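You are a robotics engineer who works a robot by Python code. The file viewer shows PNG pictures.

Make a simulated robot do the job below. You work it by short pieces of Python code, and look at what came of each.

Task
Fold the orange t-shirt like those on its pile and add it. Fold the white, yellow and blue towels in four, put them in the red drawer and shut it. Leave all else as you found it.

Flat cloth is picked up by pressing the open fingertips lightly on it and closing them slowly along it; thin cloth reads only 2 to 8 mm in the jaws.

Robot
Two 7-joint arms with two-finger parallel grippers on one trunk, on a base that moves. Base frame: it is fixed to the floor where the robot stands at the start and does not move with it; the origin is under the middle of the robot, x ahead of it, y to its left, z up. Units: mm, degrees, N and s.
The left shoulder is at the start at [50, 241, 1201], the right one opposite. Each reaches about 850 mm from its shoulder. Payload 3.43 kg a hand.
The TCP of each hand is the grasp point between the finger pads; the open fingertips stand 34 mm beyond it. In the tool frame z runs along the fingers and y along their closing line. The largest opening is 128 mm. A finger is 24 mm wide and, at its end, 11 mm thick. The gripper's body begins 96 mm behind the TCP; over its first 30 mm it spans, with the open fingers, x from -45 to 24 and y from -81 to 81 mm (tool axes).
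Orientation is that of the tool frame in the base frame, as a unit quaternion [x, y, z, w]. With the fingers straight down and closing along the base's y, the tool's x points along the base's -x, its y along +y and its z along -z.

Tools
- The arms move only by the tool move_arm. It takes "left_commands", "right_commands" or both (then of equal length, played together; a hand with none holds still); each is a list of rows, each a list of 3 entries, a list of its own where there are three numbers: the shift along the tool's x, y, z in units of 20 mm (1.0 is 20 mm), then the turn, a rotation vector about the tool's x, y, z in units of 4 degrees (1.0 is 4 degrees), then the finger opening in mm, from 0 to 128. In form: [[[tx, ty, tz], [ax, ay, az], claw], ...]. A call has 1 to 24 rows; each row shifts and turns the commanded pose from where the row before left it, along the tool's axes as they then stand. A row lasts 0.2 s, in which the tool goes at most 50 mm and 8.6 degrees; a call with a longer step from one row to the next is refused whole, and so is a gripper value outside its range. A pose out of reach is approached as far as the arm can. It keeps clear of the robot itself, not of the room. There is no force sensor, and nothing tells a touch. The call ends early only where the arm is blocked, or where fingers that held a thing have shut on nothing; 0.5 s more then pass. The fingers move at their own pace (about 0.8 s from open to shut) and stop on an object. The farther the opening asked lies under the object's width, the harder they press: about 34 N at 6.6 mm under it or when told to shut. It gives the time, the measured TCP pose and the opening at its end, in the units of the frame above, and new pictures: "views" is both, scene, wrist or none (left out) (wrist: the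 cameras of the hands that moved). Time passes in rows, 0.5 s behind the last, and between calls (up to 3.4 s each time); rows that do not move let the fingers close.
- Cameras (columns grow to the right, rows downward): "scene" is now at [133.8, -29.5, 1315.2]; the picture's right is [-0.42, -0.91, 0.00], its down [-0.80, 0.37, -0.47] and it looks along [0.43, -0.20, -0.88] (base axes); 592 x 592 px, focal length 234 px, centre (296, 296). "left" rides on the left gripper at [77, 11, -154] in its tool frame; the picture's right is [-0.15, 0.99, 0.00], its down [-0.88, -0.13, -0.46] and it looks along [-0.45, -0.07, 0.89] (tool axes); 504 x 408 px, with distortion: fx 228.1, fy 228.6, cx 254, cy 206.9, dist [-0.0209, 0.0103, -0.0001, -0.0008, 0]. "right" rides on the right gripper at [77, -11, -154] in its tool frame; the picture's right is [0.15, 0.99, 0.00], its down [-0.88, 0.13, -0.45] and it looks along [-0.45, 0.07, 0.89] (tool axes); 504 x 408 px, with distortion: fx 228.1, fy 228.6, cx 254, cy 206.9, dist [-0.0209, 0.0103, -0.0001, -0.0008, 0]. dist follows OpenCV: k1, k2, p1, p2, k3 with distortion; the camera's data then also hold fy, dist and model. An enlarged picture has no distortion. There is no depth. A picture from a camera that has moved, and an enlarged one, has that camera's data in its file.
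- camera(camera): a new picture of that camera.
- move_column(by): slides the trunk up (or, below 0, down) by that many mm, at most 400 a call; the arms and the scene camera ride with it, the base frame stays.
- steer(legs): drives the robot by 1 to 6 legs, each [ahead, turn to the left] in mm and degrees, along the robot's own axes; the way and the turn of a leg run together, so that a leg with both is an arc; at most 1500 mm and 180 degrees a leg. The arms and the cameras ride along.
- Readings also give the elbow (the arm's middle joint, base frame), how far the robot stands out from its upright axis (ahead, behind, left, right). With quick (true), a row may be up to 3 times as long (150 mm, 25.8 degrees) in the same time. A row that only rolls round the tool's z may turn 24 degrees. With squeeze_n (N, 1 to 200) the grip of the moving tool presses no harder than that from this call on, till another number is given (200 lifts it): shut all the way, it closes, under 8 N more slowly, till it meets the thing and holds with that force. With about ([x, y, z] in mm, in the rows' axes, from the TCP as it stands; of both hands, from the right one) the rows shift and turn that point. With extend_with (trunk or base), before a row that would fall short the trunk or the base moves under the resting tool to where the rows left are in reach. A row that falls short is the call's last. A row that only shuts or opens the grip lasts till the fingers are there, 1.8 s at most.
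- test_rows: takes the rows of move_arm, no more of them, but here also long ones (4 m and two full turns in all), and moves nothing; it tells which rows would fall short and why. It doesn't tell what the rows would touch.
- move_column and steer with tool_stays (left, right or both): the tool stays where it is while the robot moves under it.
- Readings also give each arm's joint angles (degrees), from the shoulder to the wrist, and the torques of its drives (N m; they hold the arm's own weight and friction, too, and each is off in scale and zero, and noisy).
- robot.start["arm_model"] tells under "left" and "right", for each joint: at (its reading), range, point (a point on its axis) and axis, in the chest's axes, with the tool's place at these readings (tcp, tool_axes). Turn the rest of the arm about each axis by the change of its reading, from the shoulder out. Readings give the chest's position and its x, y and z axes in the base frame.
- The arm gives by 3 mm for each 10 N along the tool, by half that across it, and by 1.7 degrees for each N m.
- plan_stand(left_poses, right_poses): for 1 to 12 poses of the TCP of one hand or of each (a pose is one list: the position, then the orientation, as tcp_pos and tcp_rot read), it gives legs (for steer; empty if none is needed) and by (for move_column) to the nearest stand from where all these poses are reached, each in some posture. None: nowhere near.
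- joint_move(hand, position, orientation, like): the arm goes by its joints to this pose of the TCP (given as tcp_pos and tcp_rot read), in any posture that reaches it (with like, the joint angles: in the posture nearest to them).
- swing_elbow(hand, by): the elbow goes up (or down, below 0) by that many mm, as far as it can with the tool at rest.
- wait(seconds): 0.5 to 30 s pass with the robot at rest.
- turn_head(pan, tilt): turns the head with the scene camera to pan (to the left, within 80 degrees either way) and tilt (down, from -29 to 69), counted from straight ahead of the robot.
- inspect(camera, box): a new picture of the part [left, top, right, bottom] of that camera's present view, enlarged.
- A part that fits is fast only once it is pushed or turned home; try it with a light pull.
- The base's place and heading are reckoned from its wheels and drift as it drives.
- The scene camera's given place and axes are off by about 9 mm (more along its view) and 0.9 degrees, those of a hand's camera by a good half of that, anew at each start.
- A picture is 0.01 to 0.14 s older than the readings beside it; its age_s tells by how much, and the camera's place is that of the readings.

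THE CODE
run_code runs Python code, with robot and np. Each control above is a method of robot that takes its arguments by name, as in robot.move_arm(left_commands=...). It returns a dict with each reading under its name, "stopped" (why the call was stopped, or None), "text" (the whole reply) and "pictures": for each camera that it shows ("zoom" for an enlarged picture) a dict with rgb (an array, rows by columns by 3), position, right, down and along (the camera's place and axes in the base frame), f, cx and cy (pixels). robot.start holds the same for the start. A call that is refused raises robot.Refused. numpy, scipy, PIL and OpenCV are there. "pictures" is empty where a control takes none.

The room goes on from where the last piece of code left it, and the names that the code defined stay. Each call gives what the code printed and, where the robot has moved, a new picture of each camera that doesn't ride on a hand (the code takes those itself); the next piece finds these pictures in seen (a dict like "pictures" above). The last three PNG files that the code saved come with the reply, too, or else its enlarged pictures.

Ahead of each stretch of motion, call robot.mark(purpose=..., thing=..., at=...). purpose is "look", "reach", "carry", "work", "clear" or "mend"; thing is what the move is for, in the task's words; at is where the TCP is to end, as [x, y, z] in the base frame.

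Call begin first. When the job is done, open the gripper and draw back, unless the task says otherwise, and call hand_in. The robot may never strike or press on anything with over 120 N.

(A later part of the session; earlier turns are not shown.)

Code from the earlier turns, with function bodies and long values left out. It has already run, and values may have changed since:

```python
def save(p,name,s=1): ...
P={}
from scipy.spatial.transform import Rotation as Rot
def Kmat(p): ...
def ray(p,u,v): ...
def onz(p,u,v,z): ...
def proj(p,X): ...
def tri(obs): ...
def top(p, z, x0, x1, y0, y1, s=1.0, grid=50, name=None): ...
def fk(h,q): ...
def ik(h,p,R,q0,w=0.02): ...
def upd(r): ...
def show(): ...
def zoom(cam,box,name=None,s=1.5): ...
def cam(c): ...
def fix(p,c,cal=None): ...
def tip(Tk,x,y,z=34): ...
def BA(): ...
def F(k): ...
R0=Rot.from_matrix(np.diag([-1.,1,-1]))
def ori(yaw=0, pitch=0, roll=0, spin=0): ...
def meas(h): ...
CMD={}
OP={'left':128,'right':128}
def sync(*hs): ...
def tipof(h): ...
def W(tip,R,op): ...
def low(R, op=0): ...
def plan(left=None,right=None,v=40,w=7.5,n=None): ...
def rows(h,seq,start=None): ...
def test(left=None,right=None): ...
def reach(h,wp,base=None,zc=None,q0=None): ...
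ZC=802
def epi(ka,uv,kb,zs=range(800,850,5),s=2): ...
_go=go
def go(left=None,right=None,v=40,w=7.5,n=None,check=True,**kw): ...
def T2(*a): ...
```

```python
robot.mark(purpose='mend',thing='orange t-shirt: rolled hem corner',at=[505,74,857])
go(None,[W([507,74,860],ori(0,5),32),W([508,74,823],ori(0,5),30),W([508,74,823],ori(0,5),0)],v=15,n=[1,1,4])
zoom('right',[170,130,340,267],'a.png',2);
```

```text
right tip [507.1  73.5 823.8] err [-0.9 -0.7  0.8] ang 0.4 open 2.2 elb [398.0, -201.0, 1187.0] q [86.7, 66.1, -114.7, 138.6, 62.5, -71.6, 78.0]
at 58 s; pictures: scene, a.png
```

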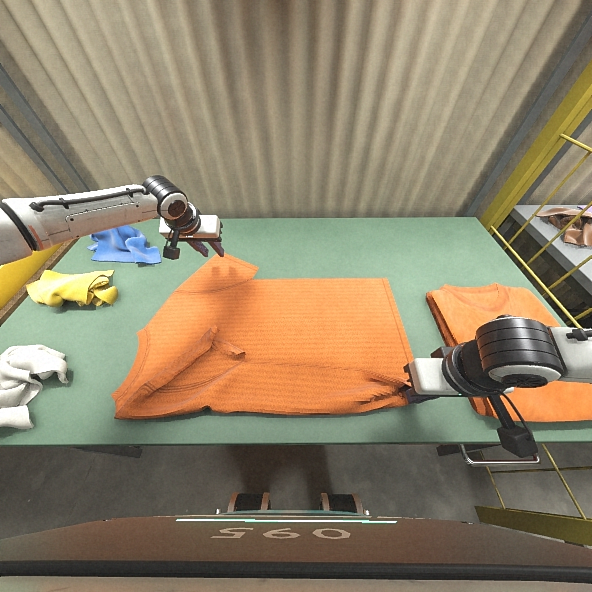

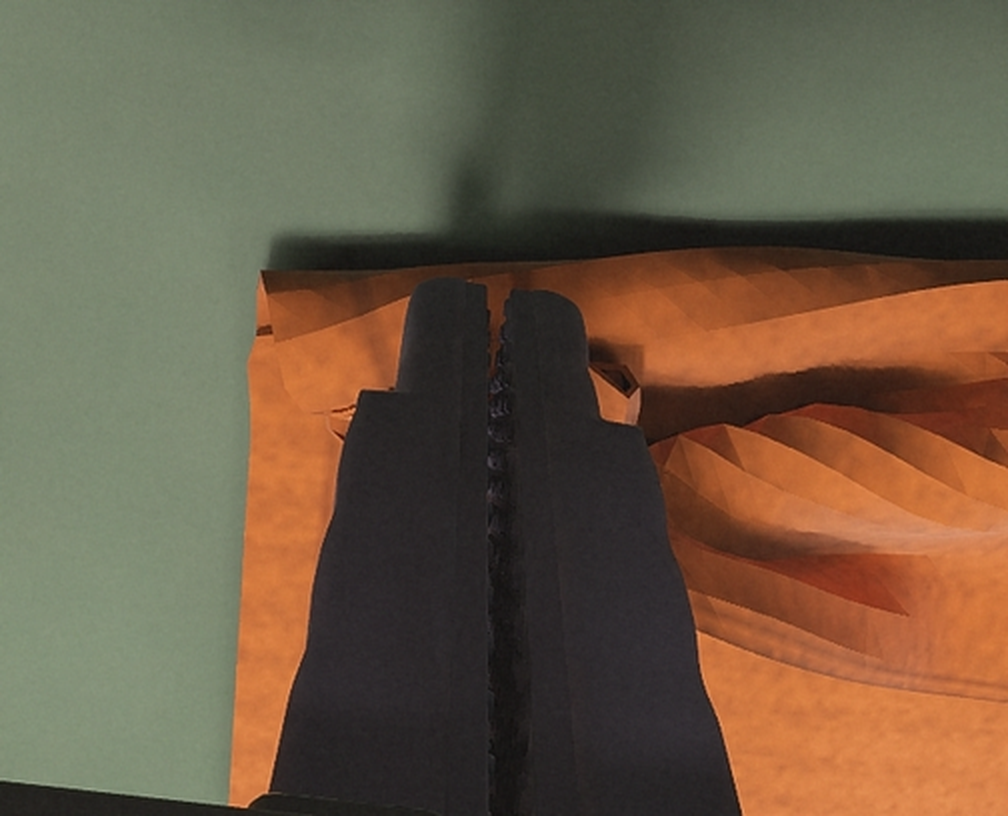

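```python
go(None,[W([495,62,870],ori(0,-8,-12,40),0),W([450,48,905],ori(0,-15,-28,85),0)],v=12)
P['zb']=zoom('scene',[320,320,460,460],'a.png',2);zoom('right',[120,90,400,317],'b.png',2);
```

```text
right tip [449.8  47.2 905.6] err [-0.2 -0.9  0.6] ang 0.2 open 2.2 elb [502.0, -112.0, 1230.0] q [98.5, 40.6, -113.7, 132.5, 96.9, -100.3, 2.3]
at 62 s; pictures: scene, a.png, b.png
```

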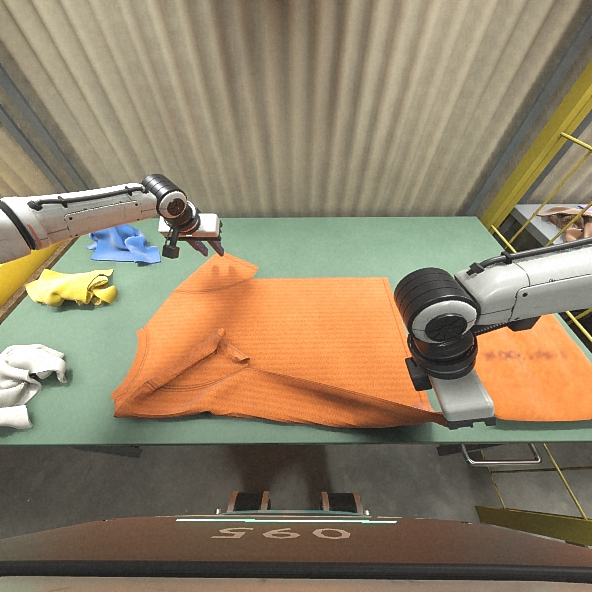

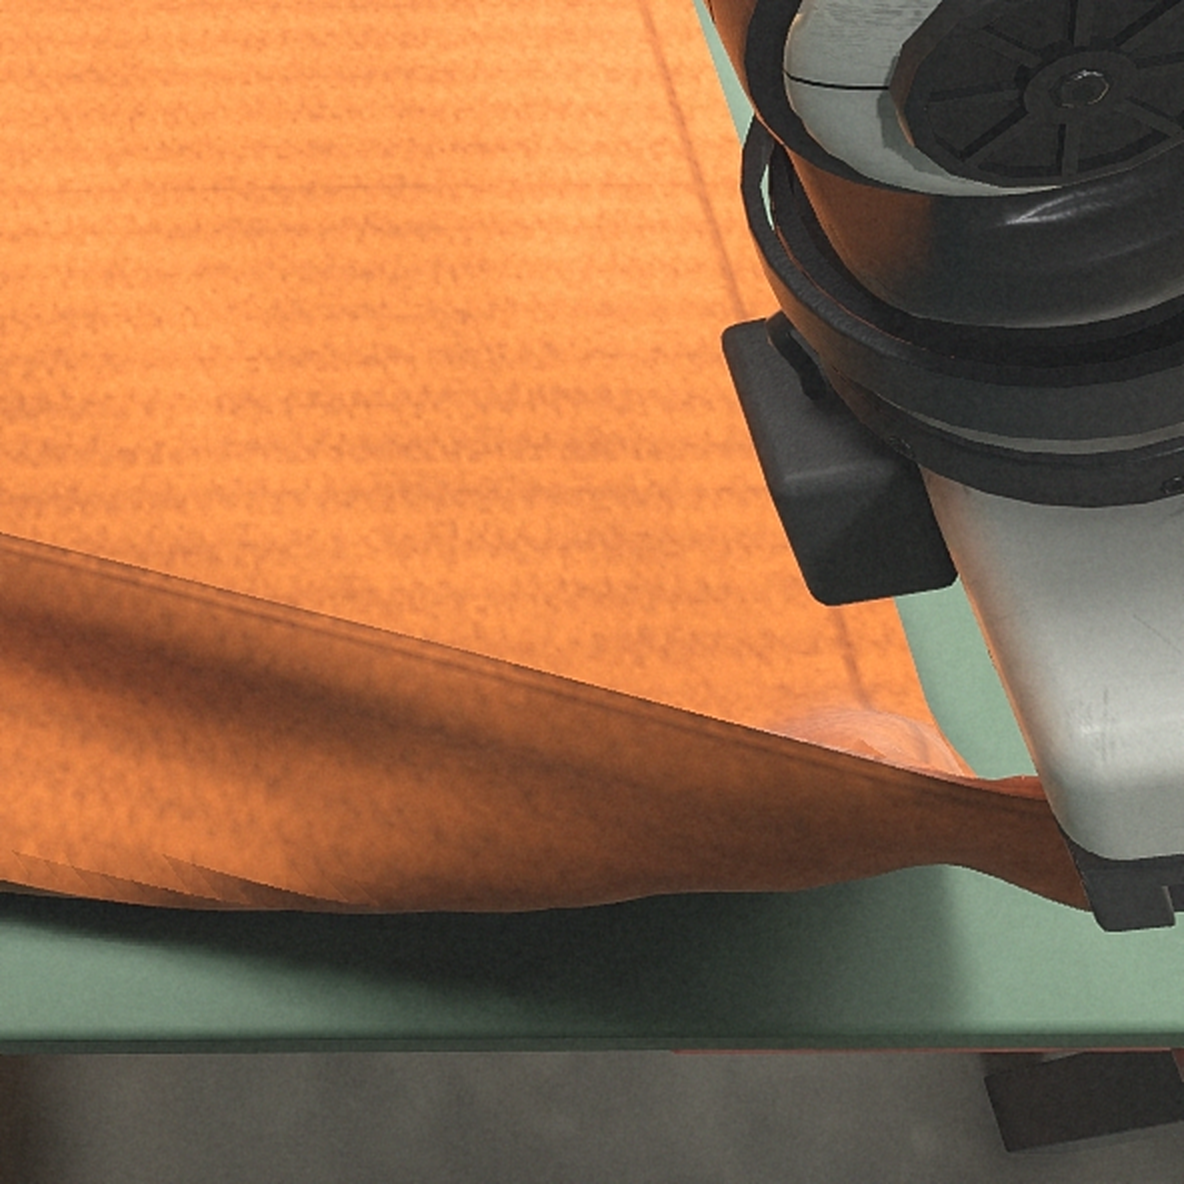

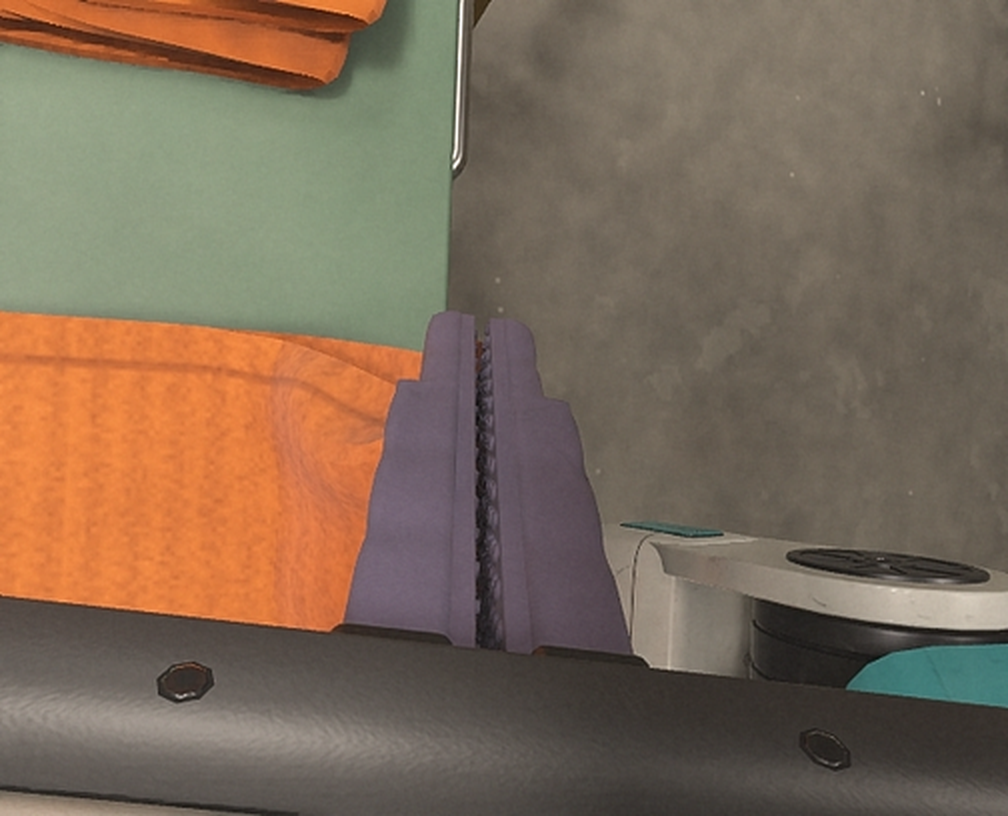

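```python
go(None,[W([490,48,885],ori(0,-22,-25,88),0),W([574,48,820],ori(0,-45,-22,90),0)],v=14)
P['zb']=zoom('scene',[300,300,460,460],'a.png',2);top(fix(cam('scene'),'scene'),802,380,1050,-100,850,s=1.2,name='b.png');
```

```text
right tip [573.3  48.4 820.3] err [-0.7  0.3  0.4] ang 0.3 open 2.2 elb [546.0, -19.0, 1142.0] q [80.1, 21.2, -114.1, 63.7, 105.1, -108.7, -56.7]
at 65 s; pictures: scene, a.png, b.png
```

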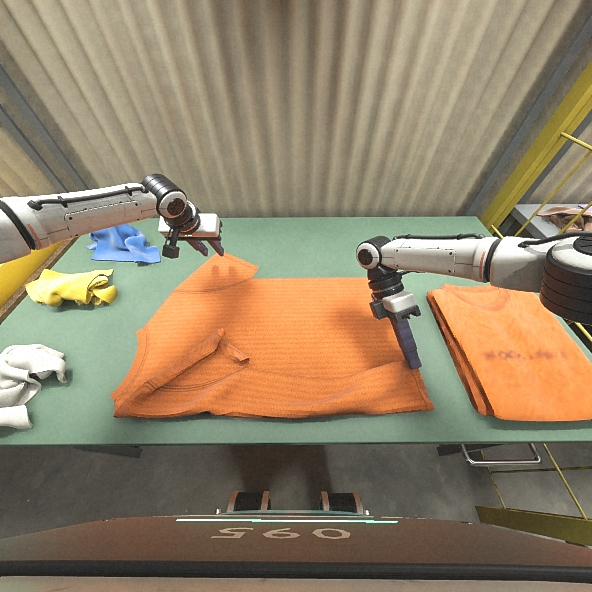

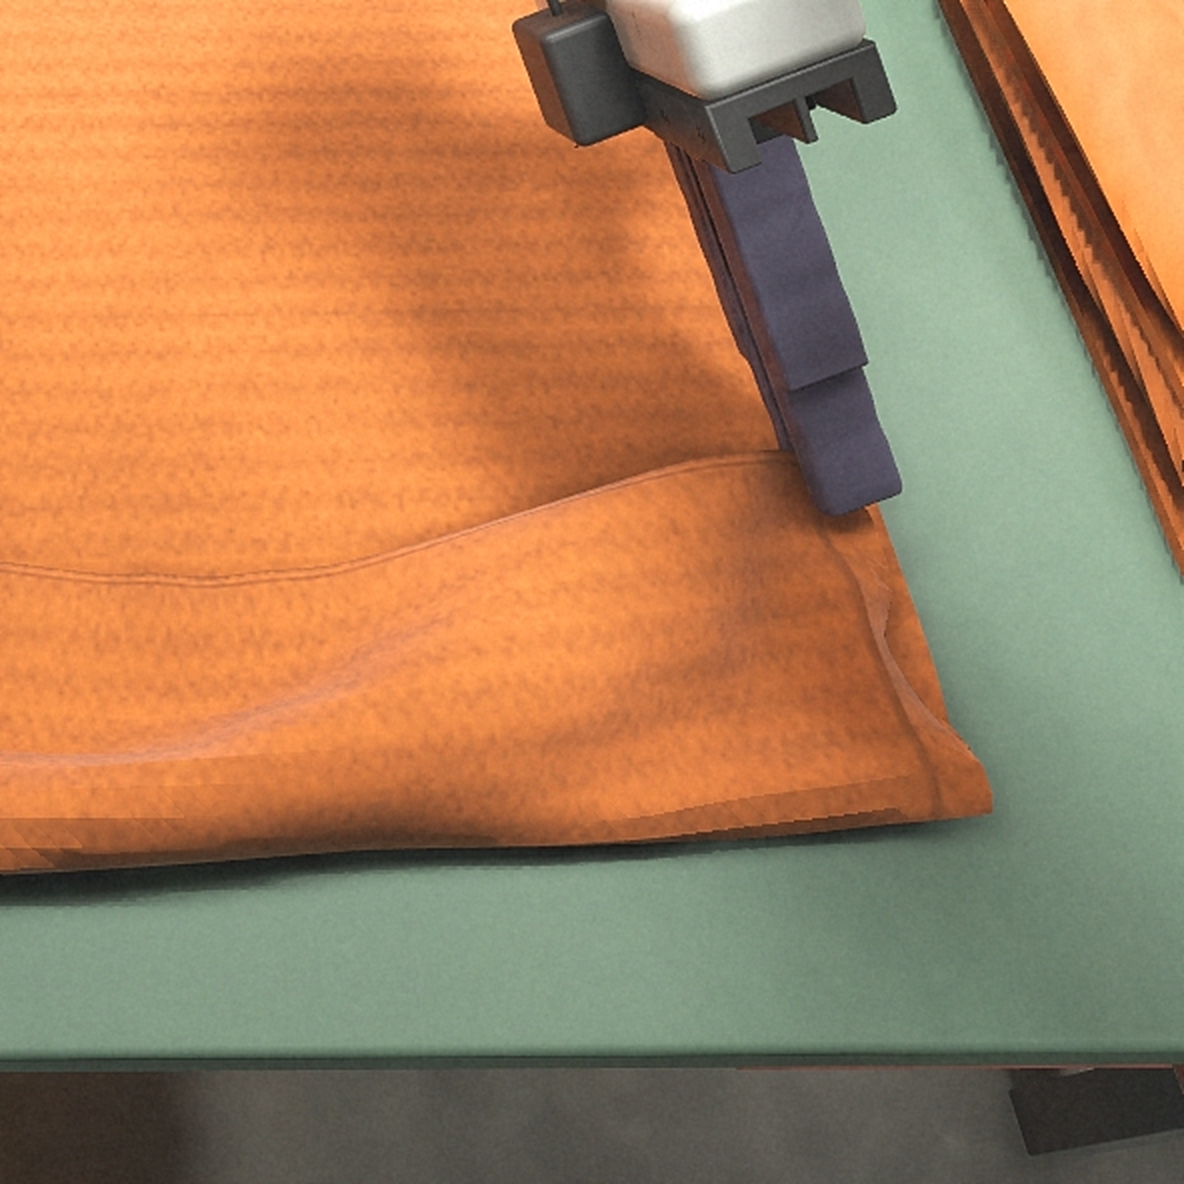

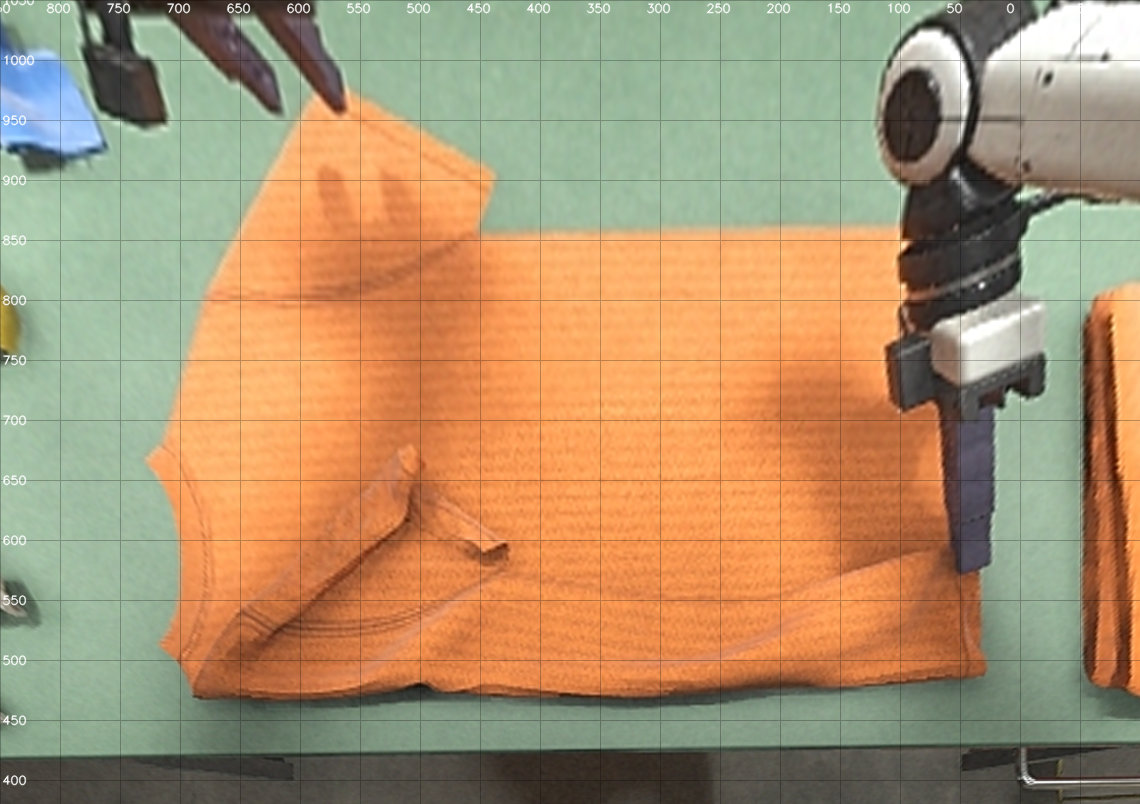

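```python
def ori2(yaw=0,pitch=0,lean=0):
    return Rot.from_euler('z',yaw,degrees=True)*Rot.from_euler('x',lean,degrees=True)*Rot.from_euler('y',-pitch,degrees=True)*R0
def tipc(h): return CMD[h][0]+CMD[h][1].apply([0,0,34])
robot.mark(purpose='clear',thing='orange t-shirt',at=[720,55,900])
Rc=CMD['right'][1];t0=tipc('right')
go(None,[W(t0,Rc,16),W(t0+[30,5,22],Rc,22),W([720,55,865],ori2(90,0,0),36)],n=[2,1,1],v=[20,20,40])
for n,(u,v) in dict(T=(541,387),K=(585,345),S=(276,332),A=(260,247),E=(700,178)).items(): print(n,onz(F('lb'),u/2,v/2,802))
P['z11']=zoom('scene',[100,200,500,500],'a.png',2)
top(F('z11'),802,700,1050,-50,750,s=1.5,name='b.png');
for zc in(1140,1110):
    reach('left',[W([960,562,809],ori2(-29,35),36),W([750,565,985],ori2(-90,45),0),W([545,560,822],ori2(-150,35,30),0)],zc=zc)
    reach('right',[W([834,52,802],ori2(90,0),36),W([755,52,865],ori2(90,0,-10),0),W([690,52,818],ori2(90,0,-35),0)],zc=zc)
```

```text
right tip [720.1  54.7 865.4] err [ 0.1 -0.3  0.4] ang 0.0 open 37.1 elb [492.0, -127.0, 1206.0] q [92.0, 44.4, -105.2, 87.1, 92.2, -76.3, -47.6]
T [983.1 575.9 802. ]
K [949.7 604.8 802. ]
S [905.5 436.5 802. ]
A [856.3 456.4 802. ]
E [857.5 654.1 802. ]
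left [942.9 571.5 836.9] err 0.0 q [ 77.  27. -84.  39.  96. -48. -22.] elb [ 530.9  680.5 1078.7]
left [ 750.  589. 1009.] err 0.0 q [ 81.  52. -67.  65. 122. -91. -74.] elb [ 457.1  789.4 1116.5]
left [554.9 581.8 846.1] err 0.0 q [  56.   71.  -72.   98.  123.  -80. -143.] elb [ 352.7  844.7 1080.7]
right [834.  52. 836.] err 0.0 q [  87.   22. -101.   41.   97.  -80.  -71.] elb [ 547.5  -24.8 1121.7]
right [749.1  52.  898.5] err 0.0 q [  96.   47. -100.   91.   87.  -77.  -45.] elb [ 478.1 -139.5 1159.4]
right [670.5  52.  845.9] err 0.0 q [  81.   67. -102.  129.   39.  -65.  -13.] elb [ 393.1 -202.  1114.5]
left [942.9 571.5 836.9] err 0.0 q [ 80.  29. -85.  43.  95. -50. -20.] elb [ 530.2  688.6 1063.9]
left [ 750.  589. 1009.] err 0.0 q [ 85.  51. -67.  64. 123. -94. -72.] elb [ 460.8  787.  1099.3]
left [554.9 581.8 846.1] err 0.0 q [  60.   73.  -72.  100.  125.  -83. -140.] elb [ 349.9  847.7 1061.8]
right [834.  52. 836.] err 0.0 q [  90.   23. -101.   43.   98.  -83.  -70.] elb [ 546.5  -29.2 1107. ]
right [749.1  52.  898.5] err 0.0 q [ 99.  47. -99.  91.  89. -80. -46.] elb [ 476.6 -139.5 1142.1]
right [670.5  52.  845.9] err 0.0 q [  86.   68. -102.  131.   45.  -67.  -15.] elb [ 389.8 -204.6 1097.5]
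at 73 s; pictures: scene, a.png, b.png
```

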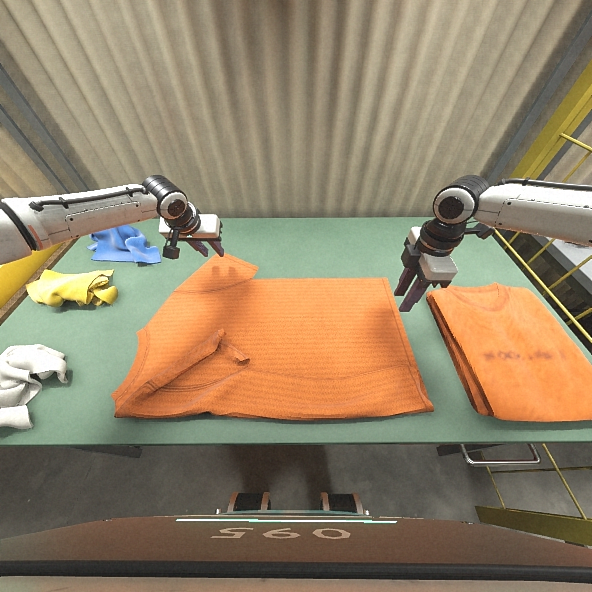

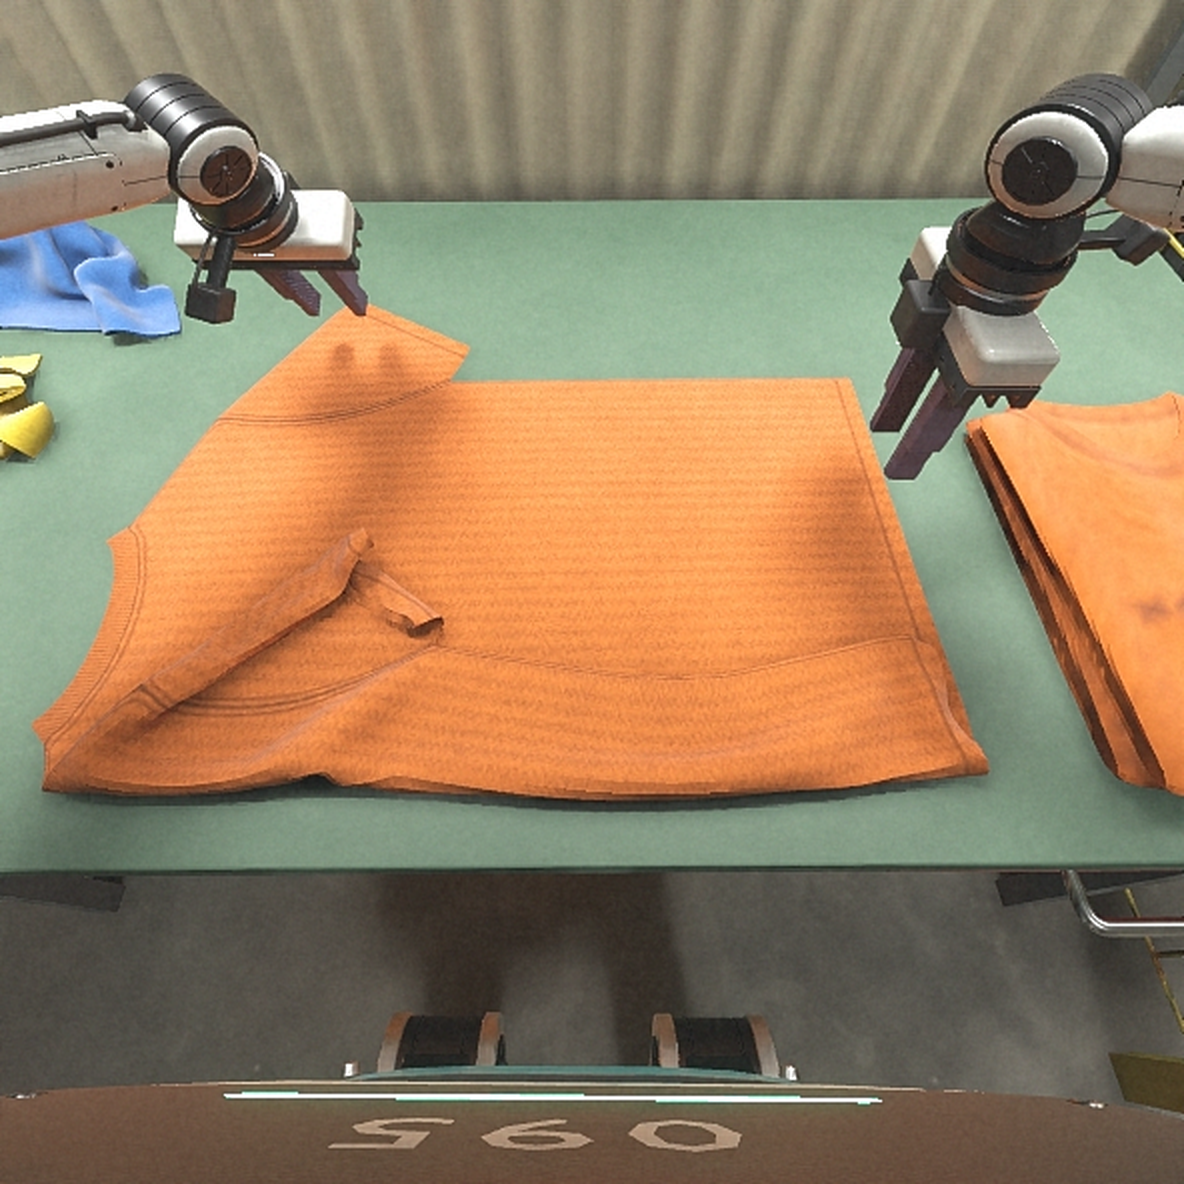

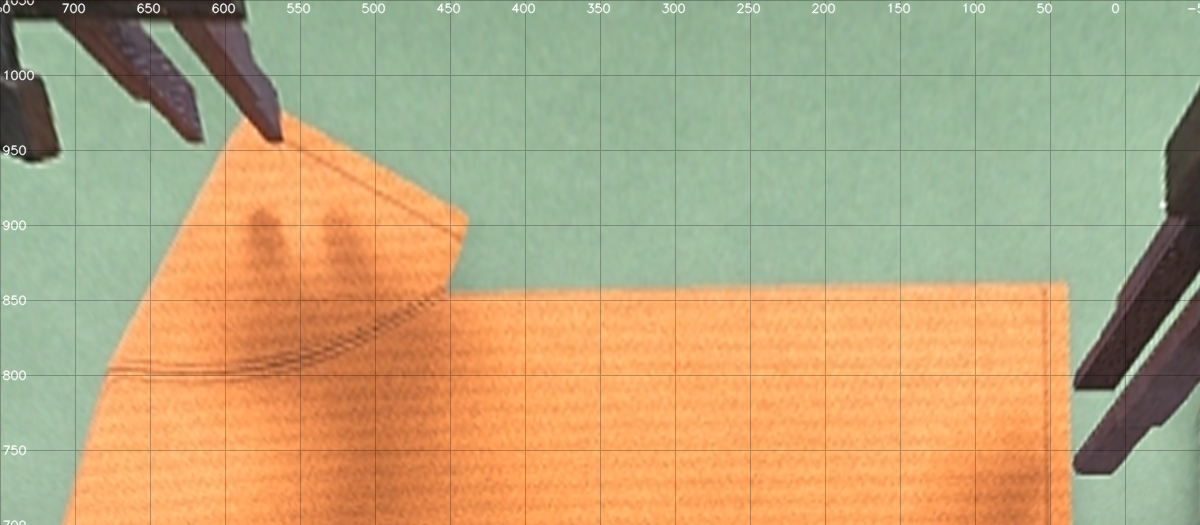

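```python
robot.mark(purpose='reach',thing='orange t-shirt (far sleeve and hem corner)',at=[943,576,837])
upd(robot.move_column(by=-60,tool_stays='both'));sync();show()
RL=ori2(-28,35);RR=ori2(90,0)
def pinch(specs,op,press=2.5,hover=30,rows_=7,v=40,pre=None,z=None):
    # specs: hand -> (tips' middle xy, R, shift xy while closing[, z])
    A={};B={}
    for h,sp in specs.items():
        xy,R,sh=sp[:3];zc=(sp[3] if len(sp)>3 else ZC)+low(R,op);xy=np.array(xy,float);sh=np.array(sh,float)
        A[h]=(pre[h] if pre else [])+[W([*xy,zc+hover],R,op),W([*xy,zc+5],R,op),W([*xy,zc-press],R,op)]
        B[h]=[W([*(xy+sh*.05),zc-press],R,op*.85),W([*(xy+sh*.88),zc-press],R,0),W([*(xy+sh*.92),zc-press],R,0)]
    k=len(next(iter(A.values())))
    return A,B,[v]*(k-2)+[18,5],[1,rows_,2]
A,B,vs,ns=pinch({'left':((960,567),RL,(-8,-15)),'right':((835,51),RR,(-17,0))},34)
go(**A,v=vs)
zoom('left',[170,120,340,257],'a.png',2);zoom('right',[170,120,340,257],'b.png',2);
```

```text
t 74.2 base [203.2, 315.4, 0.1] chest [204.4, 315.6, 1139.7] out [710.0, 280.0, 460.0, 520.0]
left [887.3, 563.2, 894.3] [-0.001, 0.973, 0.001, 0.229] 35.6 q [92.6, 32.9, -101.7, 67.4, 79.3, -60.0, 39.3] elb [523.0, 710.0, 1148.0]
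right [720.2, 54.8, 900.1] [0.707, -0.707, 0.0, 0.0] 37.1 q [99.5, 45.2, -104.6, 88.4, 97.0, -82.4, -47.8] elb [486.0, -131.0, 1173.0]
left tip [960.1 566.1 808.9] err [-0.1 -0.7  2.4] ang 0.6 open 32.8 elb [530.0, 685.0, 1082.0] q [77.6, 27.7, -86.9, 40.3, 97.6, -46.2, -21.6]
right tip [835.   51.6 802.5] err [0.  0.5 3. ] ang 0.2 open 34.2 elb [550.0, -24.0, 1125.0] q [87.6, 22.4, -102.9, 41.2, 99.2, -79.3, -71.5]
at 76 s; pictures: scene, a.png, b.png
```

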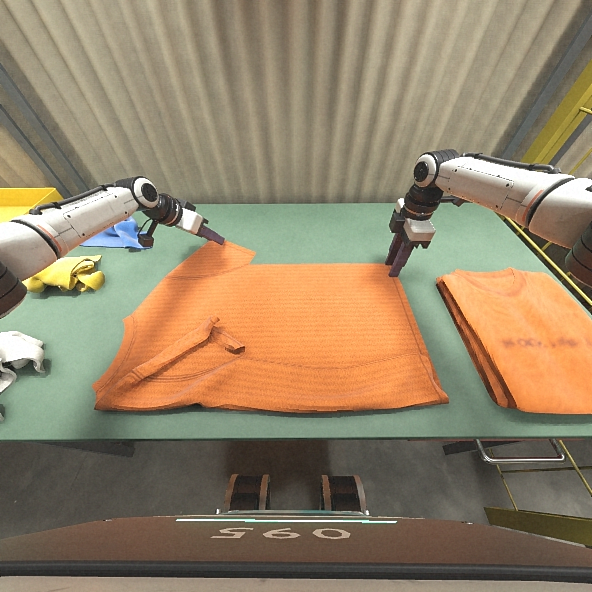

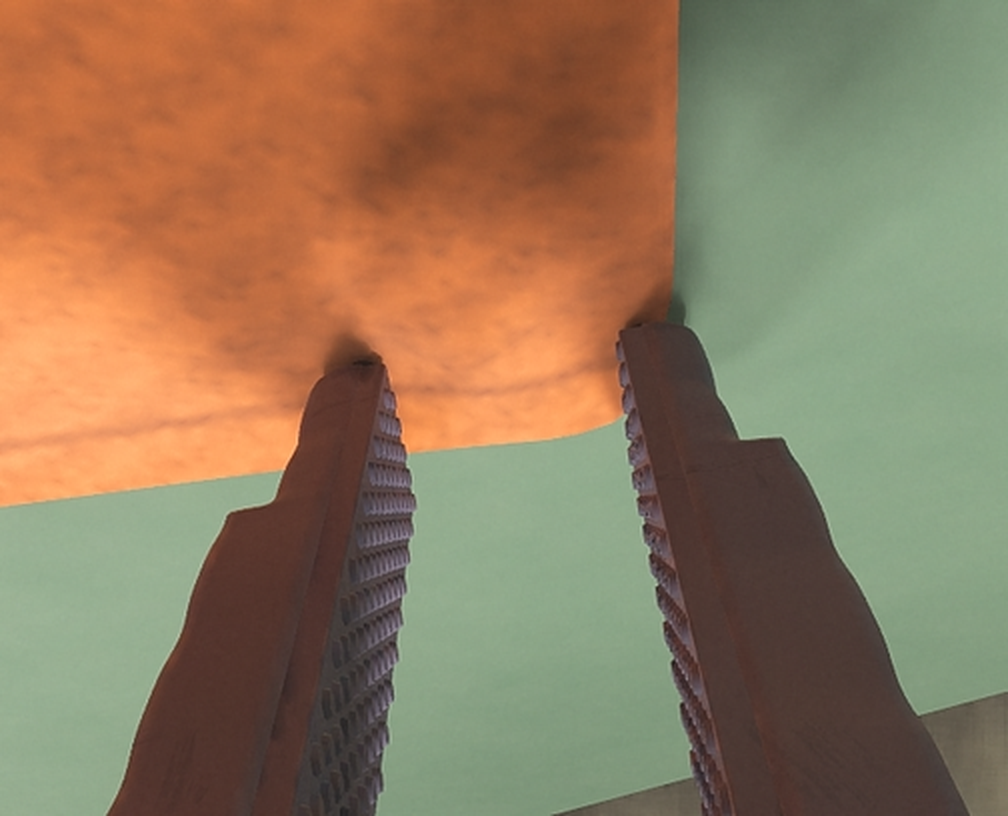

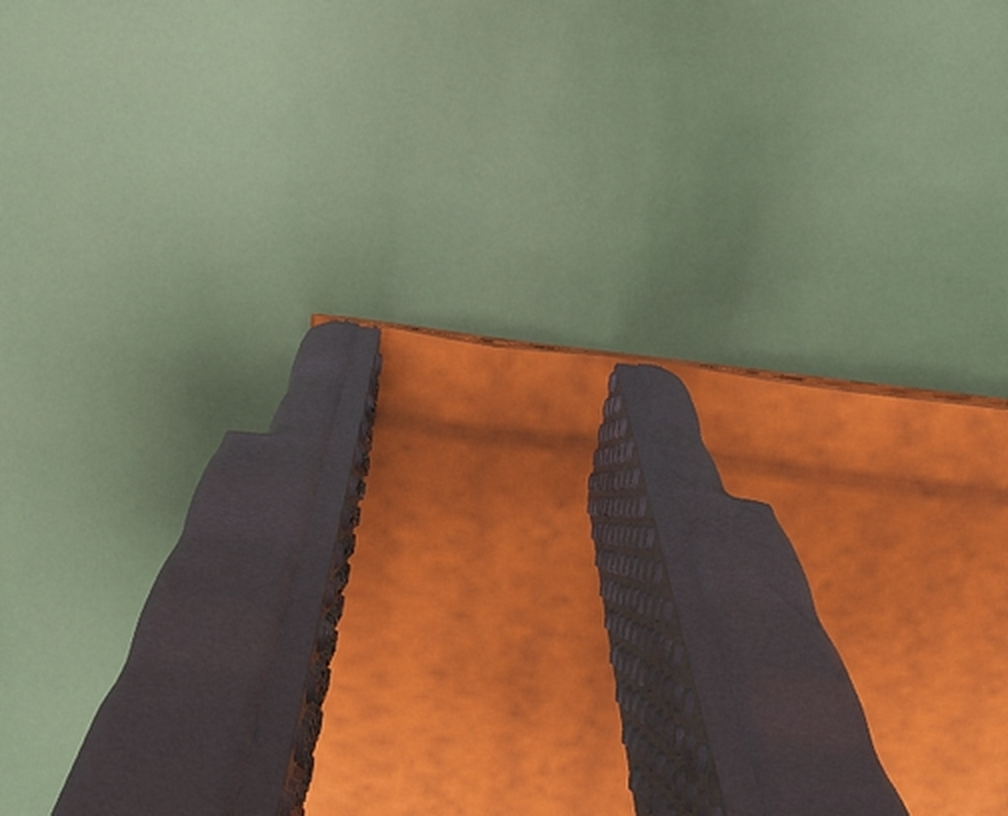

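```python
go(**B,n=ns)
zoom('left',[170,120,340,257],'a.png',2);zoom('right',[170,120,340,257],'b.png',2);
```

```text
left tip [953.9 554.4 808.9] err [1.1 1.3 2.4] ang 0.6 open 2.9 elb [527.0, 691.0, 1083.0] q [77.9, 29.1, -88.1, 45.2, 95.1, -45.2, -16.8]
right tip [820.5  52.1 802.6] err [1.1 1.  3.1] ang 0.4 open 4.7 elb [542.0, -46.0, 1129.0] q [88.4, 26.6, -103.1, 49.9, 98.1, -78.4, -67.4]
at 79 s; pictures: scene, a.png, b.png
```

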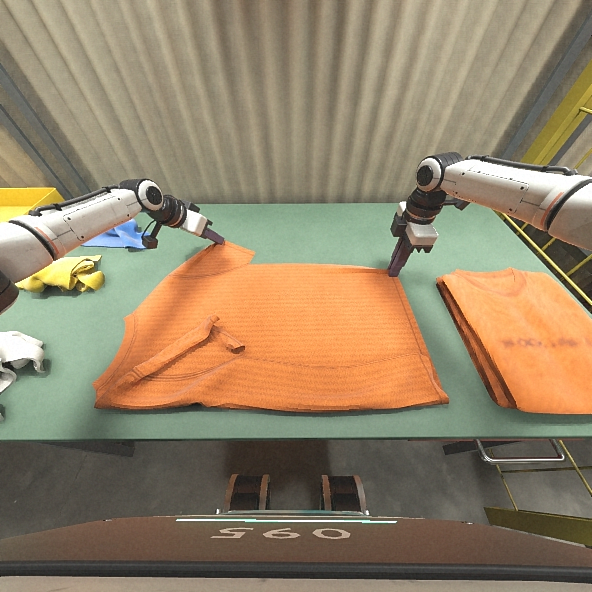

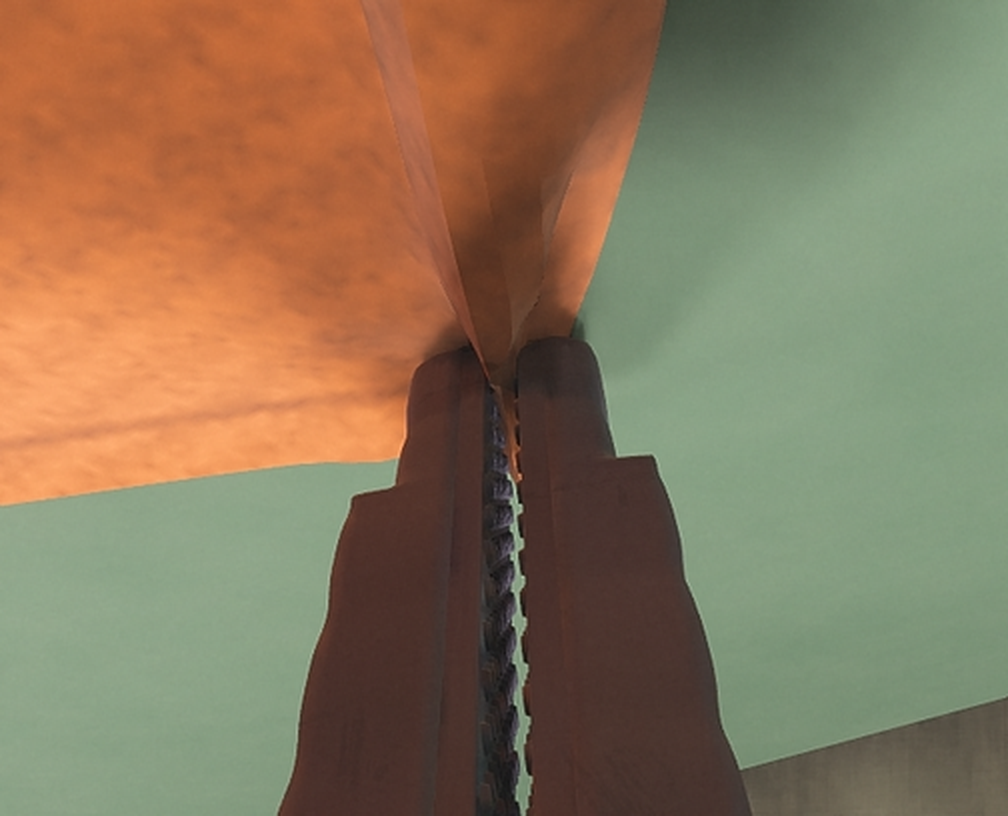

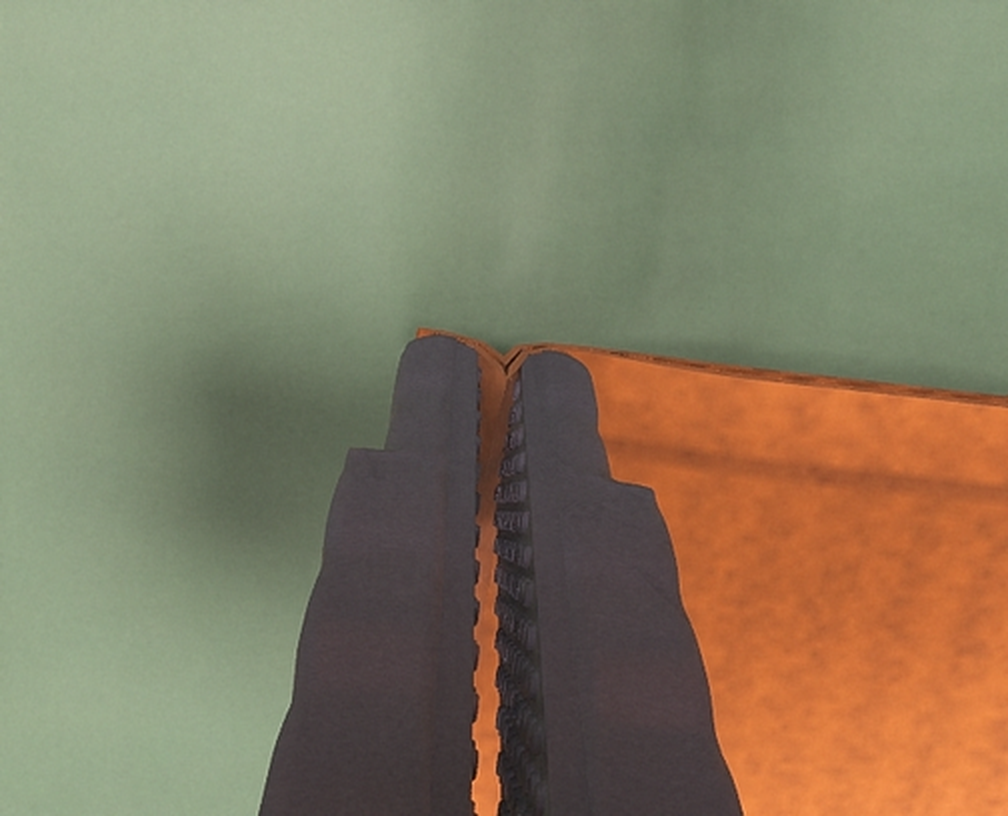

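```python
robot.mark(purpose='work',thing='orange t-shirt: fold the far side in',at=[555,578,850])
L=[W([945,555,825],ori2(-30,35),0),W([845,557,920],ori2(-58,40),0),W([746,560,985],ori2(-90,45,5),0),W([650,558,915],ori2(-122,40,18),0),W([548,556,828],ori2(-150,35,30),0)]
Rr=[W([816,51,812],ori2(90,0),0),W([790,50,838],ori2(90,0,-6),0),W([760,50,858],ori2(90,0,-14),0),W([730,50,842],ori2(90,0,-26),0),W([697,50,820],ori2(90,0,-38),0)]
test(L,Rr)
go(L[:3],Rr[:3],v=[12,25,25])
P['z12']=zoom('scene',[80,150,480,450],'a.png',2)
```

```text
every row is in reach
left tip [746.  560.7 984. ] err [-0.1  0.9 -1.2] ang 0.4 open 2.9 elb [437.0, 807.0, 1124.0] q [83.3, 56.9, -73.0, 72.6, 125.8, -83.4, -76.6]
right tip [759.5  50.3 857.9] err [-0.3  0.1 -0.1] ang 0.5 open 4.7 elb [472.0, -146.0, 1169.0] q [99.2, 49.1, -106.3, 95.1, 85.3, -70.6, -42.6]
at 82 s; pictures: scene, a.png
```

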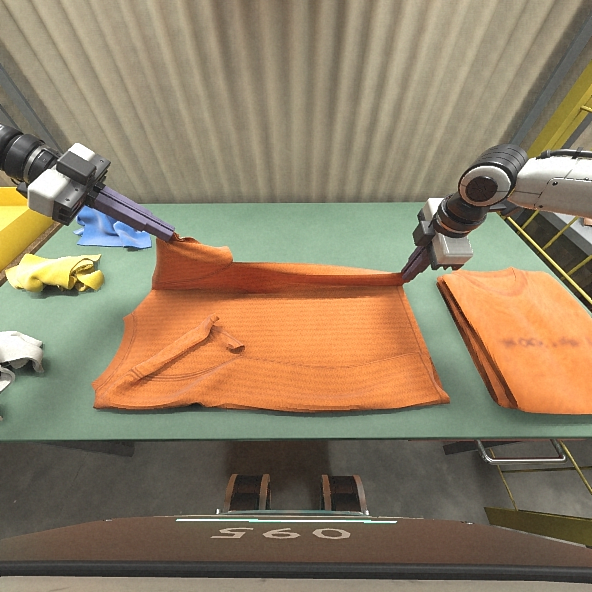

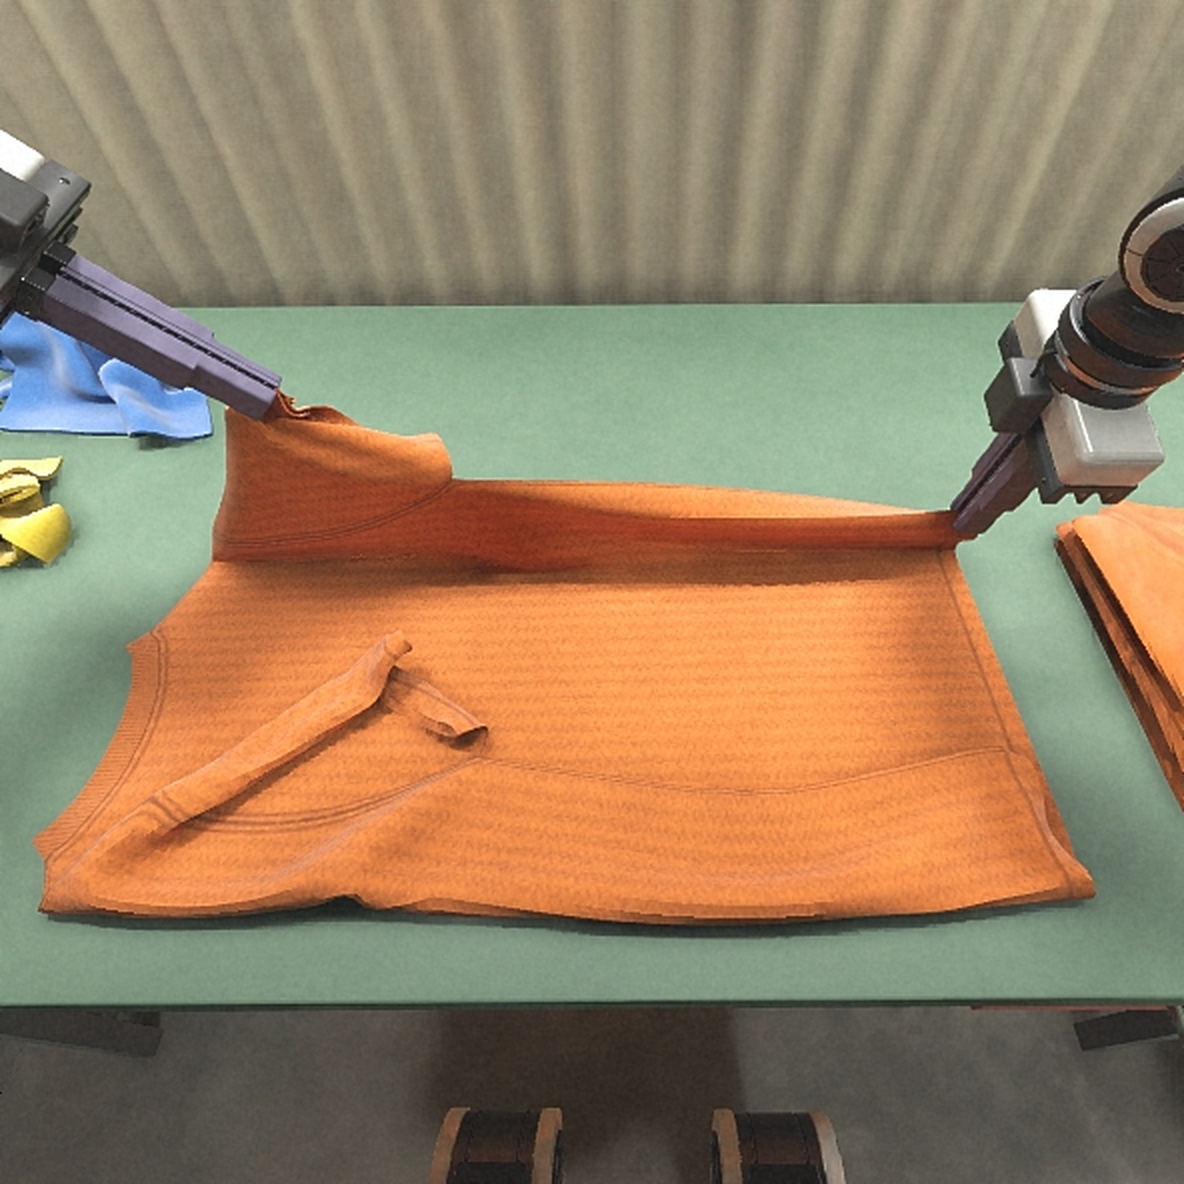

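```python
Rr=[W([728,46,843],ori2(90,0,-28),0),W([694,45,822],ori2(90,0,-42),0)]
go(L[3:],Rr,v=22)
P['z13']=zoom('scene',[80,200,480,450],'a.png',2)
top(F('z13'),806,400,900,-50,800,s=1.4,name='b.png');
```

```text
left tip [547.8 556.2 826.3] err [-0.2  0.4 -1.8] ang 0.3 open 2.9 elb [356.0, 844.0, 1083.0] q [58.3, 71.1, -73.4, 98.2, 124.1, -80.0, -142.1]
right tip [694.   44.7 821.3] err [ 0.2 -0.5 -0.6] ang 0.6 open 4.7 elb [383.0, -208.0, 1124.0] q [86.1, 69.2, -112.7, 131.8, 26.3, -60.4, -4.7]
at 86 s; pictures: scene, a.png, b.png
```

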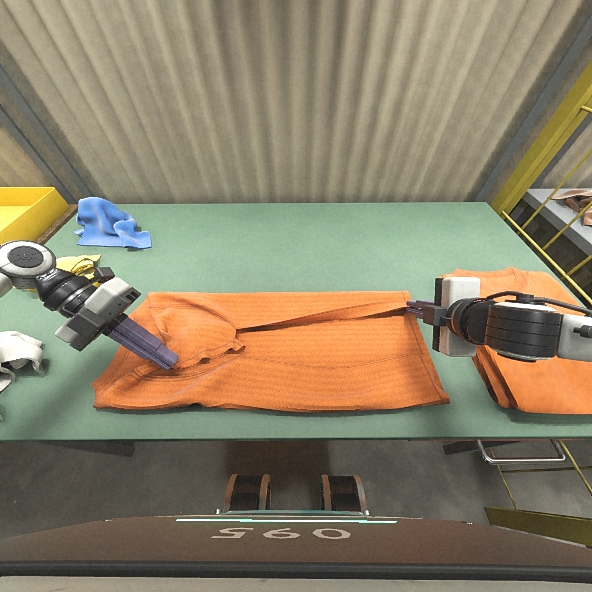

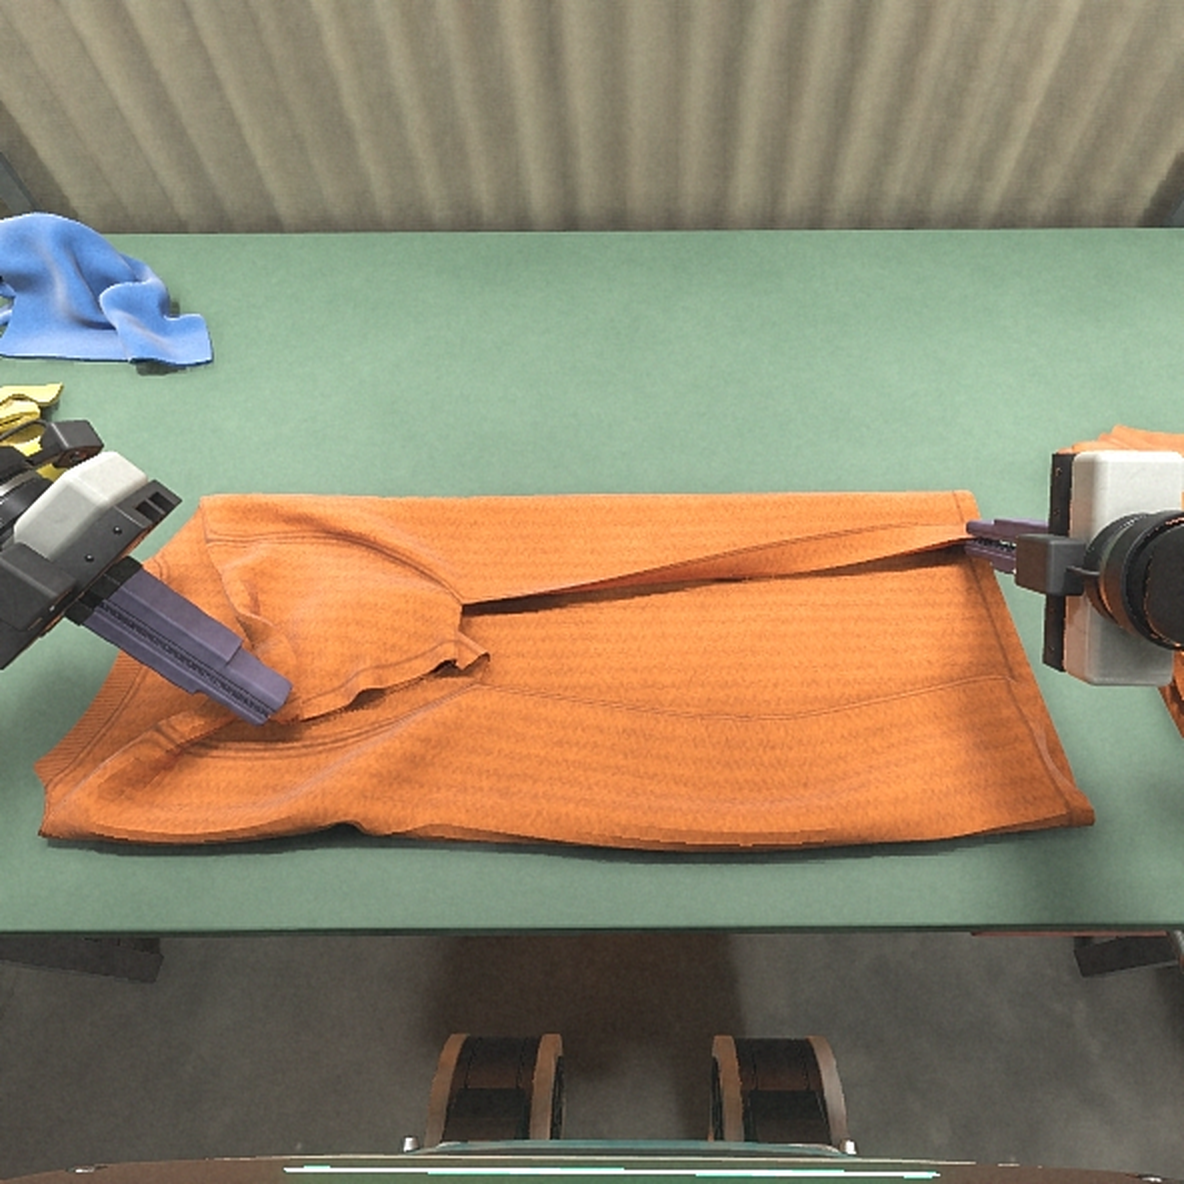

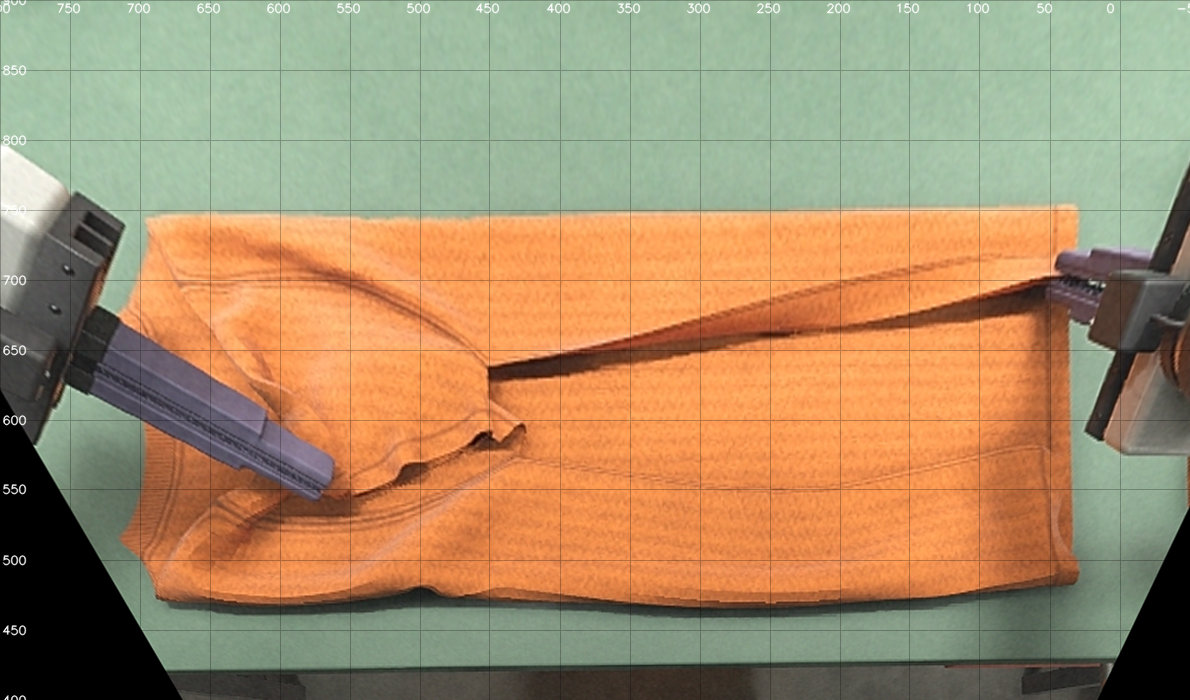

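```python
robot.mark(purpose='clear',thing='orange t-shirt',at=[640,45,900])
Rl=CMD['left'][1];Rr_=CMD['right'][1];tl=tipc('left');tr=tipc('right')
go([W(tl,Rl,14),W(tl+[-14,26,6],Rl,18),W(tl+[-22,45,55],ori2(-140,25,15),30)],[W(tr,Rr_,14),W(tr+[-35,0,0],ori2(90,0,-32),16),W(tr+[-60,0,45],ori2(90,0,-10),30)],n=[2,1,1],v=[20,12,30])
P['z14']=zoom('scene',[80,200,480,450],'a.png',2)
top(F('z14'),806,400,900,-50,800,s=1.4,name='b.png');
```

```text
left tip [526.3 602.1 881.1] err [ 0.   1.2 -1.9] ang 0.5 open 30.2 elb [304.0, 863.0, 1124.0] q [65.5, 83.5, -68.0, 115.6, 114.8, -83.6, -113.8]
right tip [633.7  44.3 866.6] err [-0.3 -0.8 -0.4] ang 0.3 open 30.2 elb [407.0, -195.0, 1169.0] q [103.2, 64.0, -106.8, 121.6, 83.9, -77.3, -31.9]
at 98 s; pictures: scene, a.png, b.png
```

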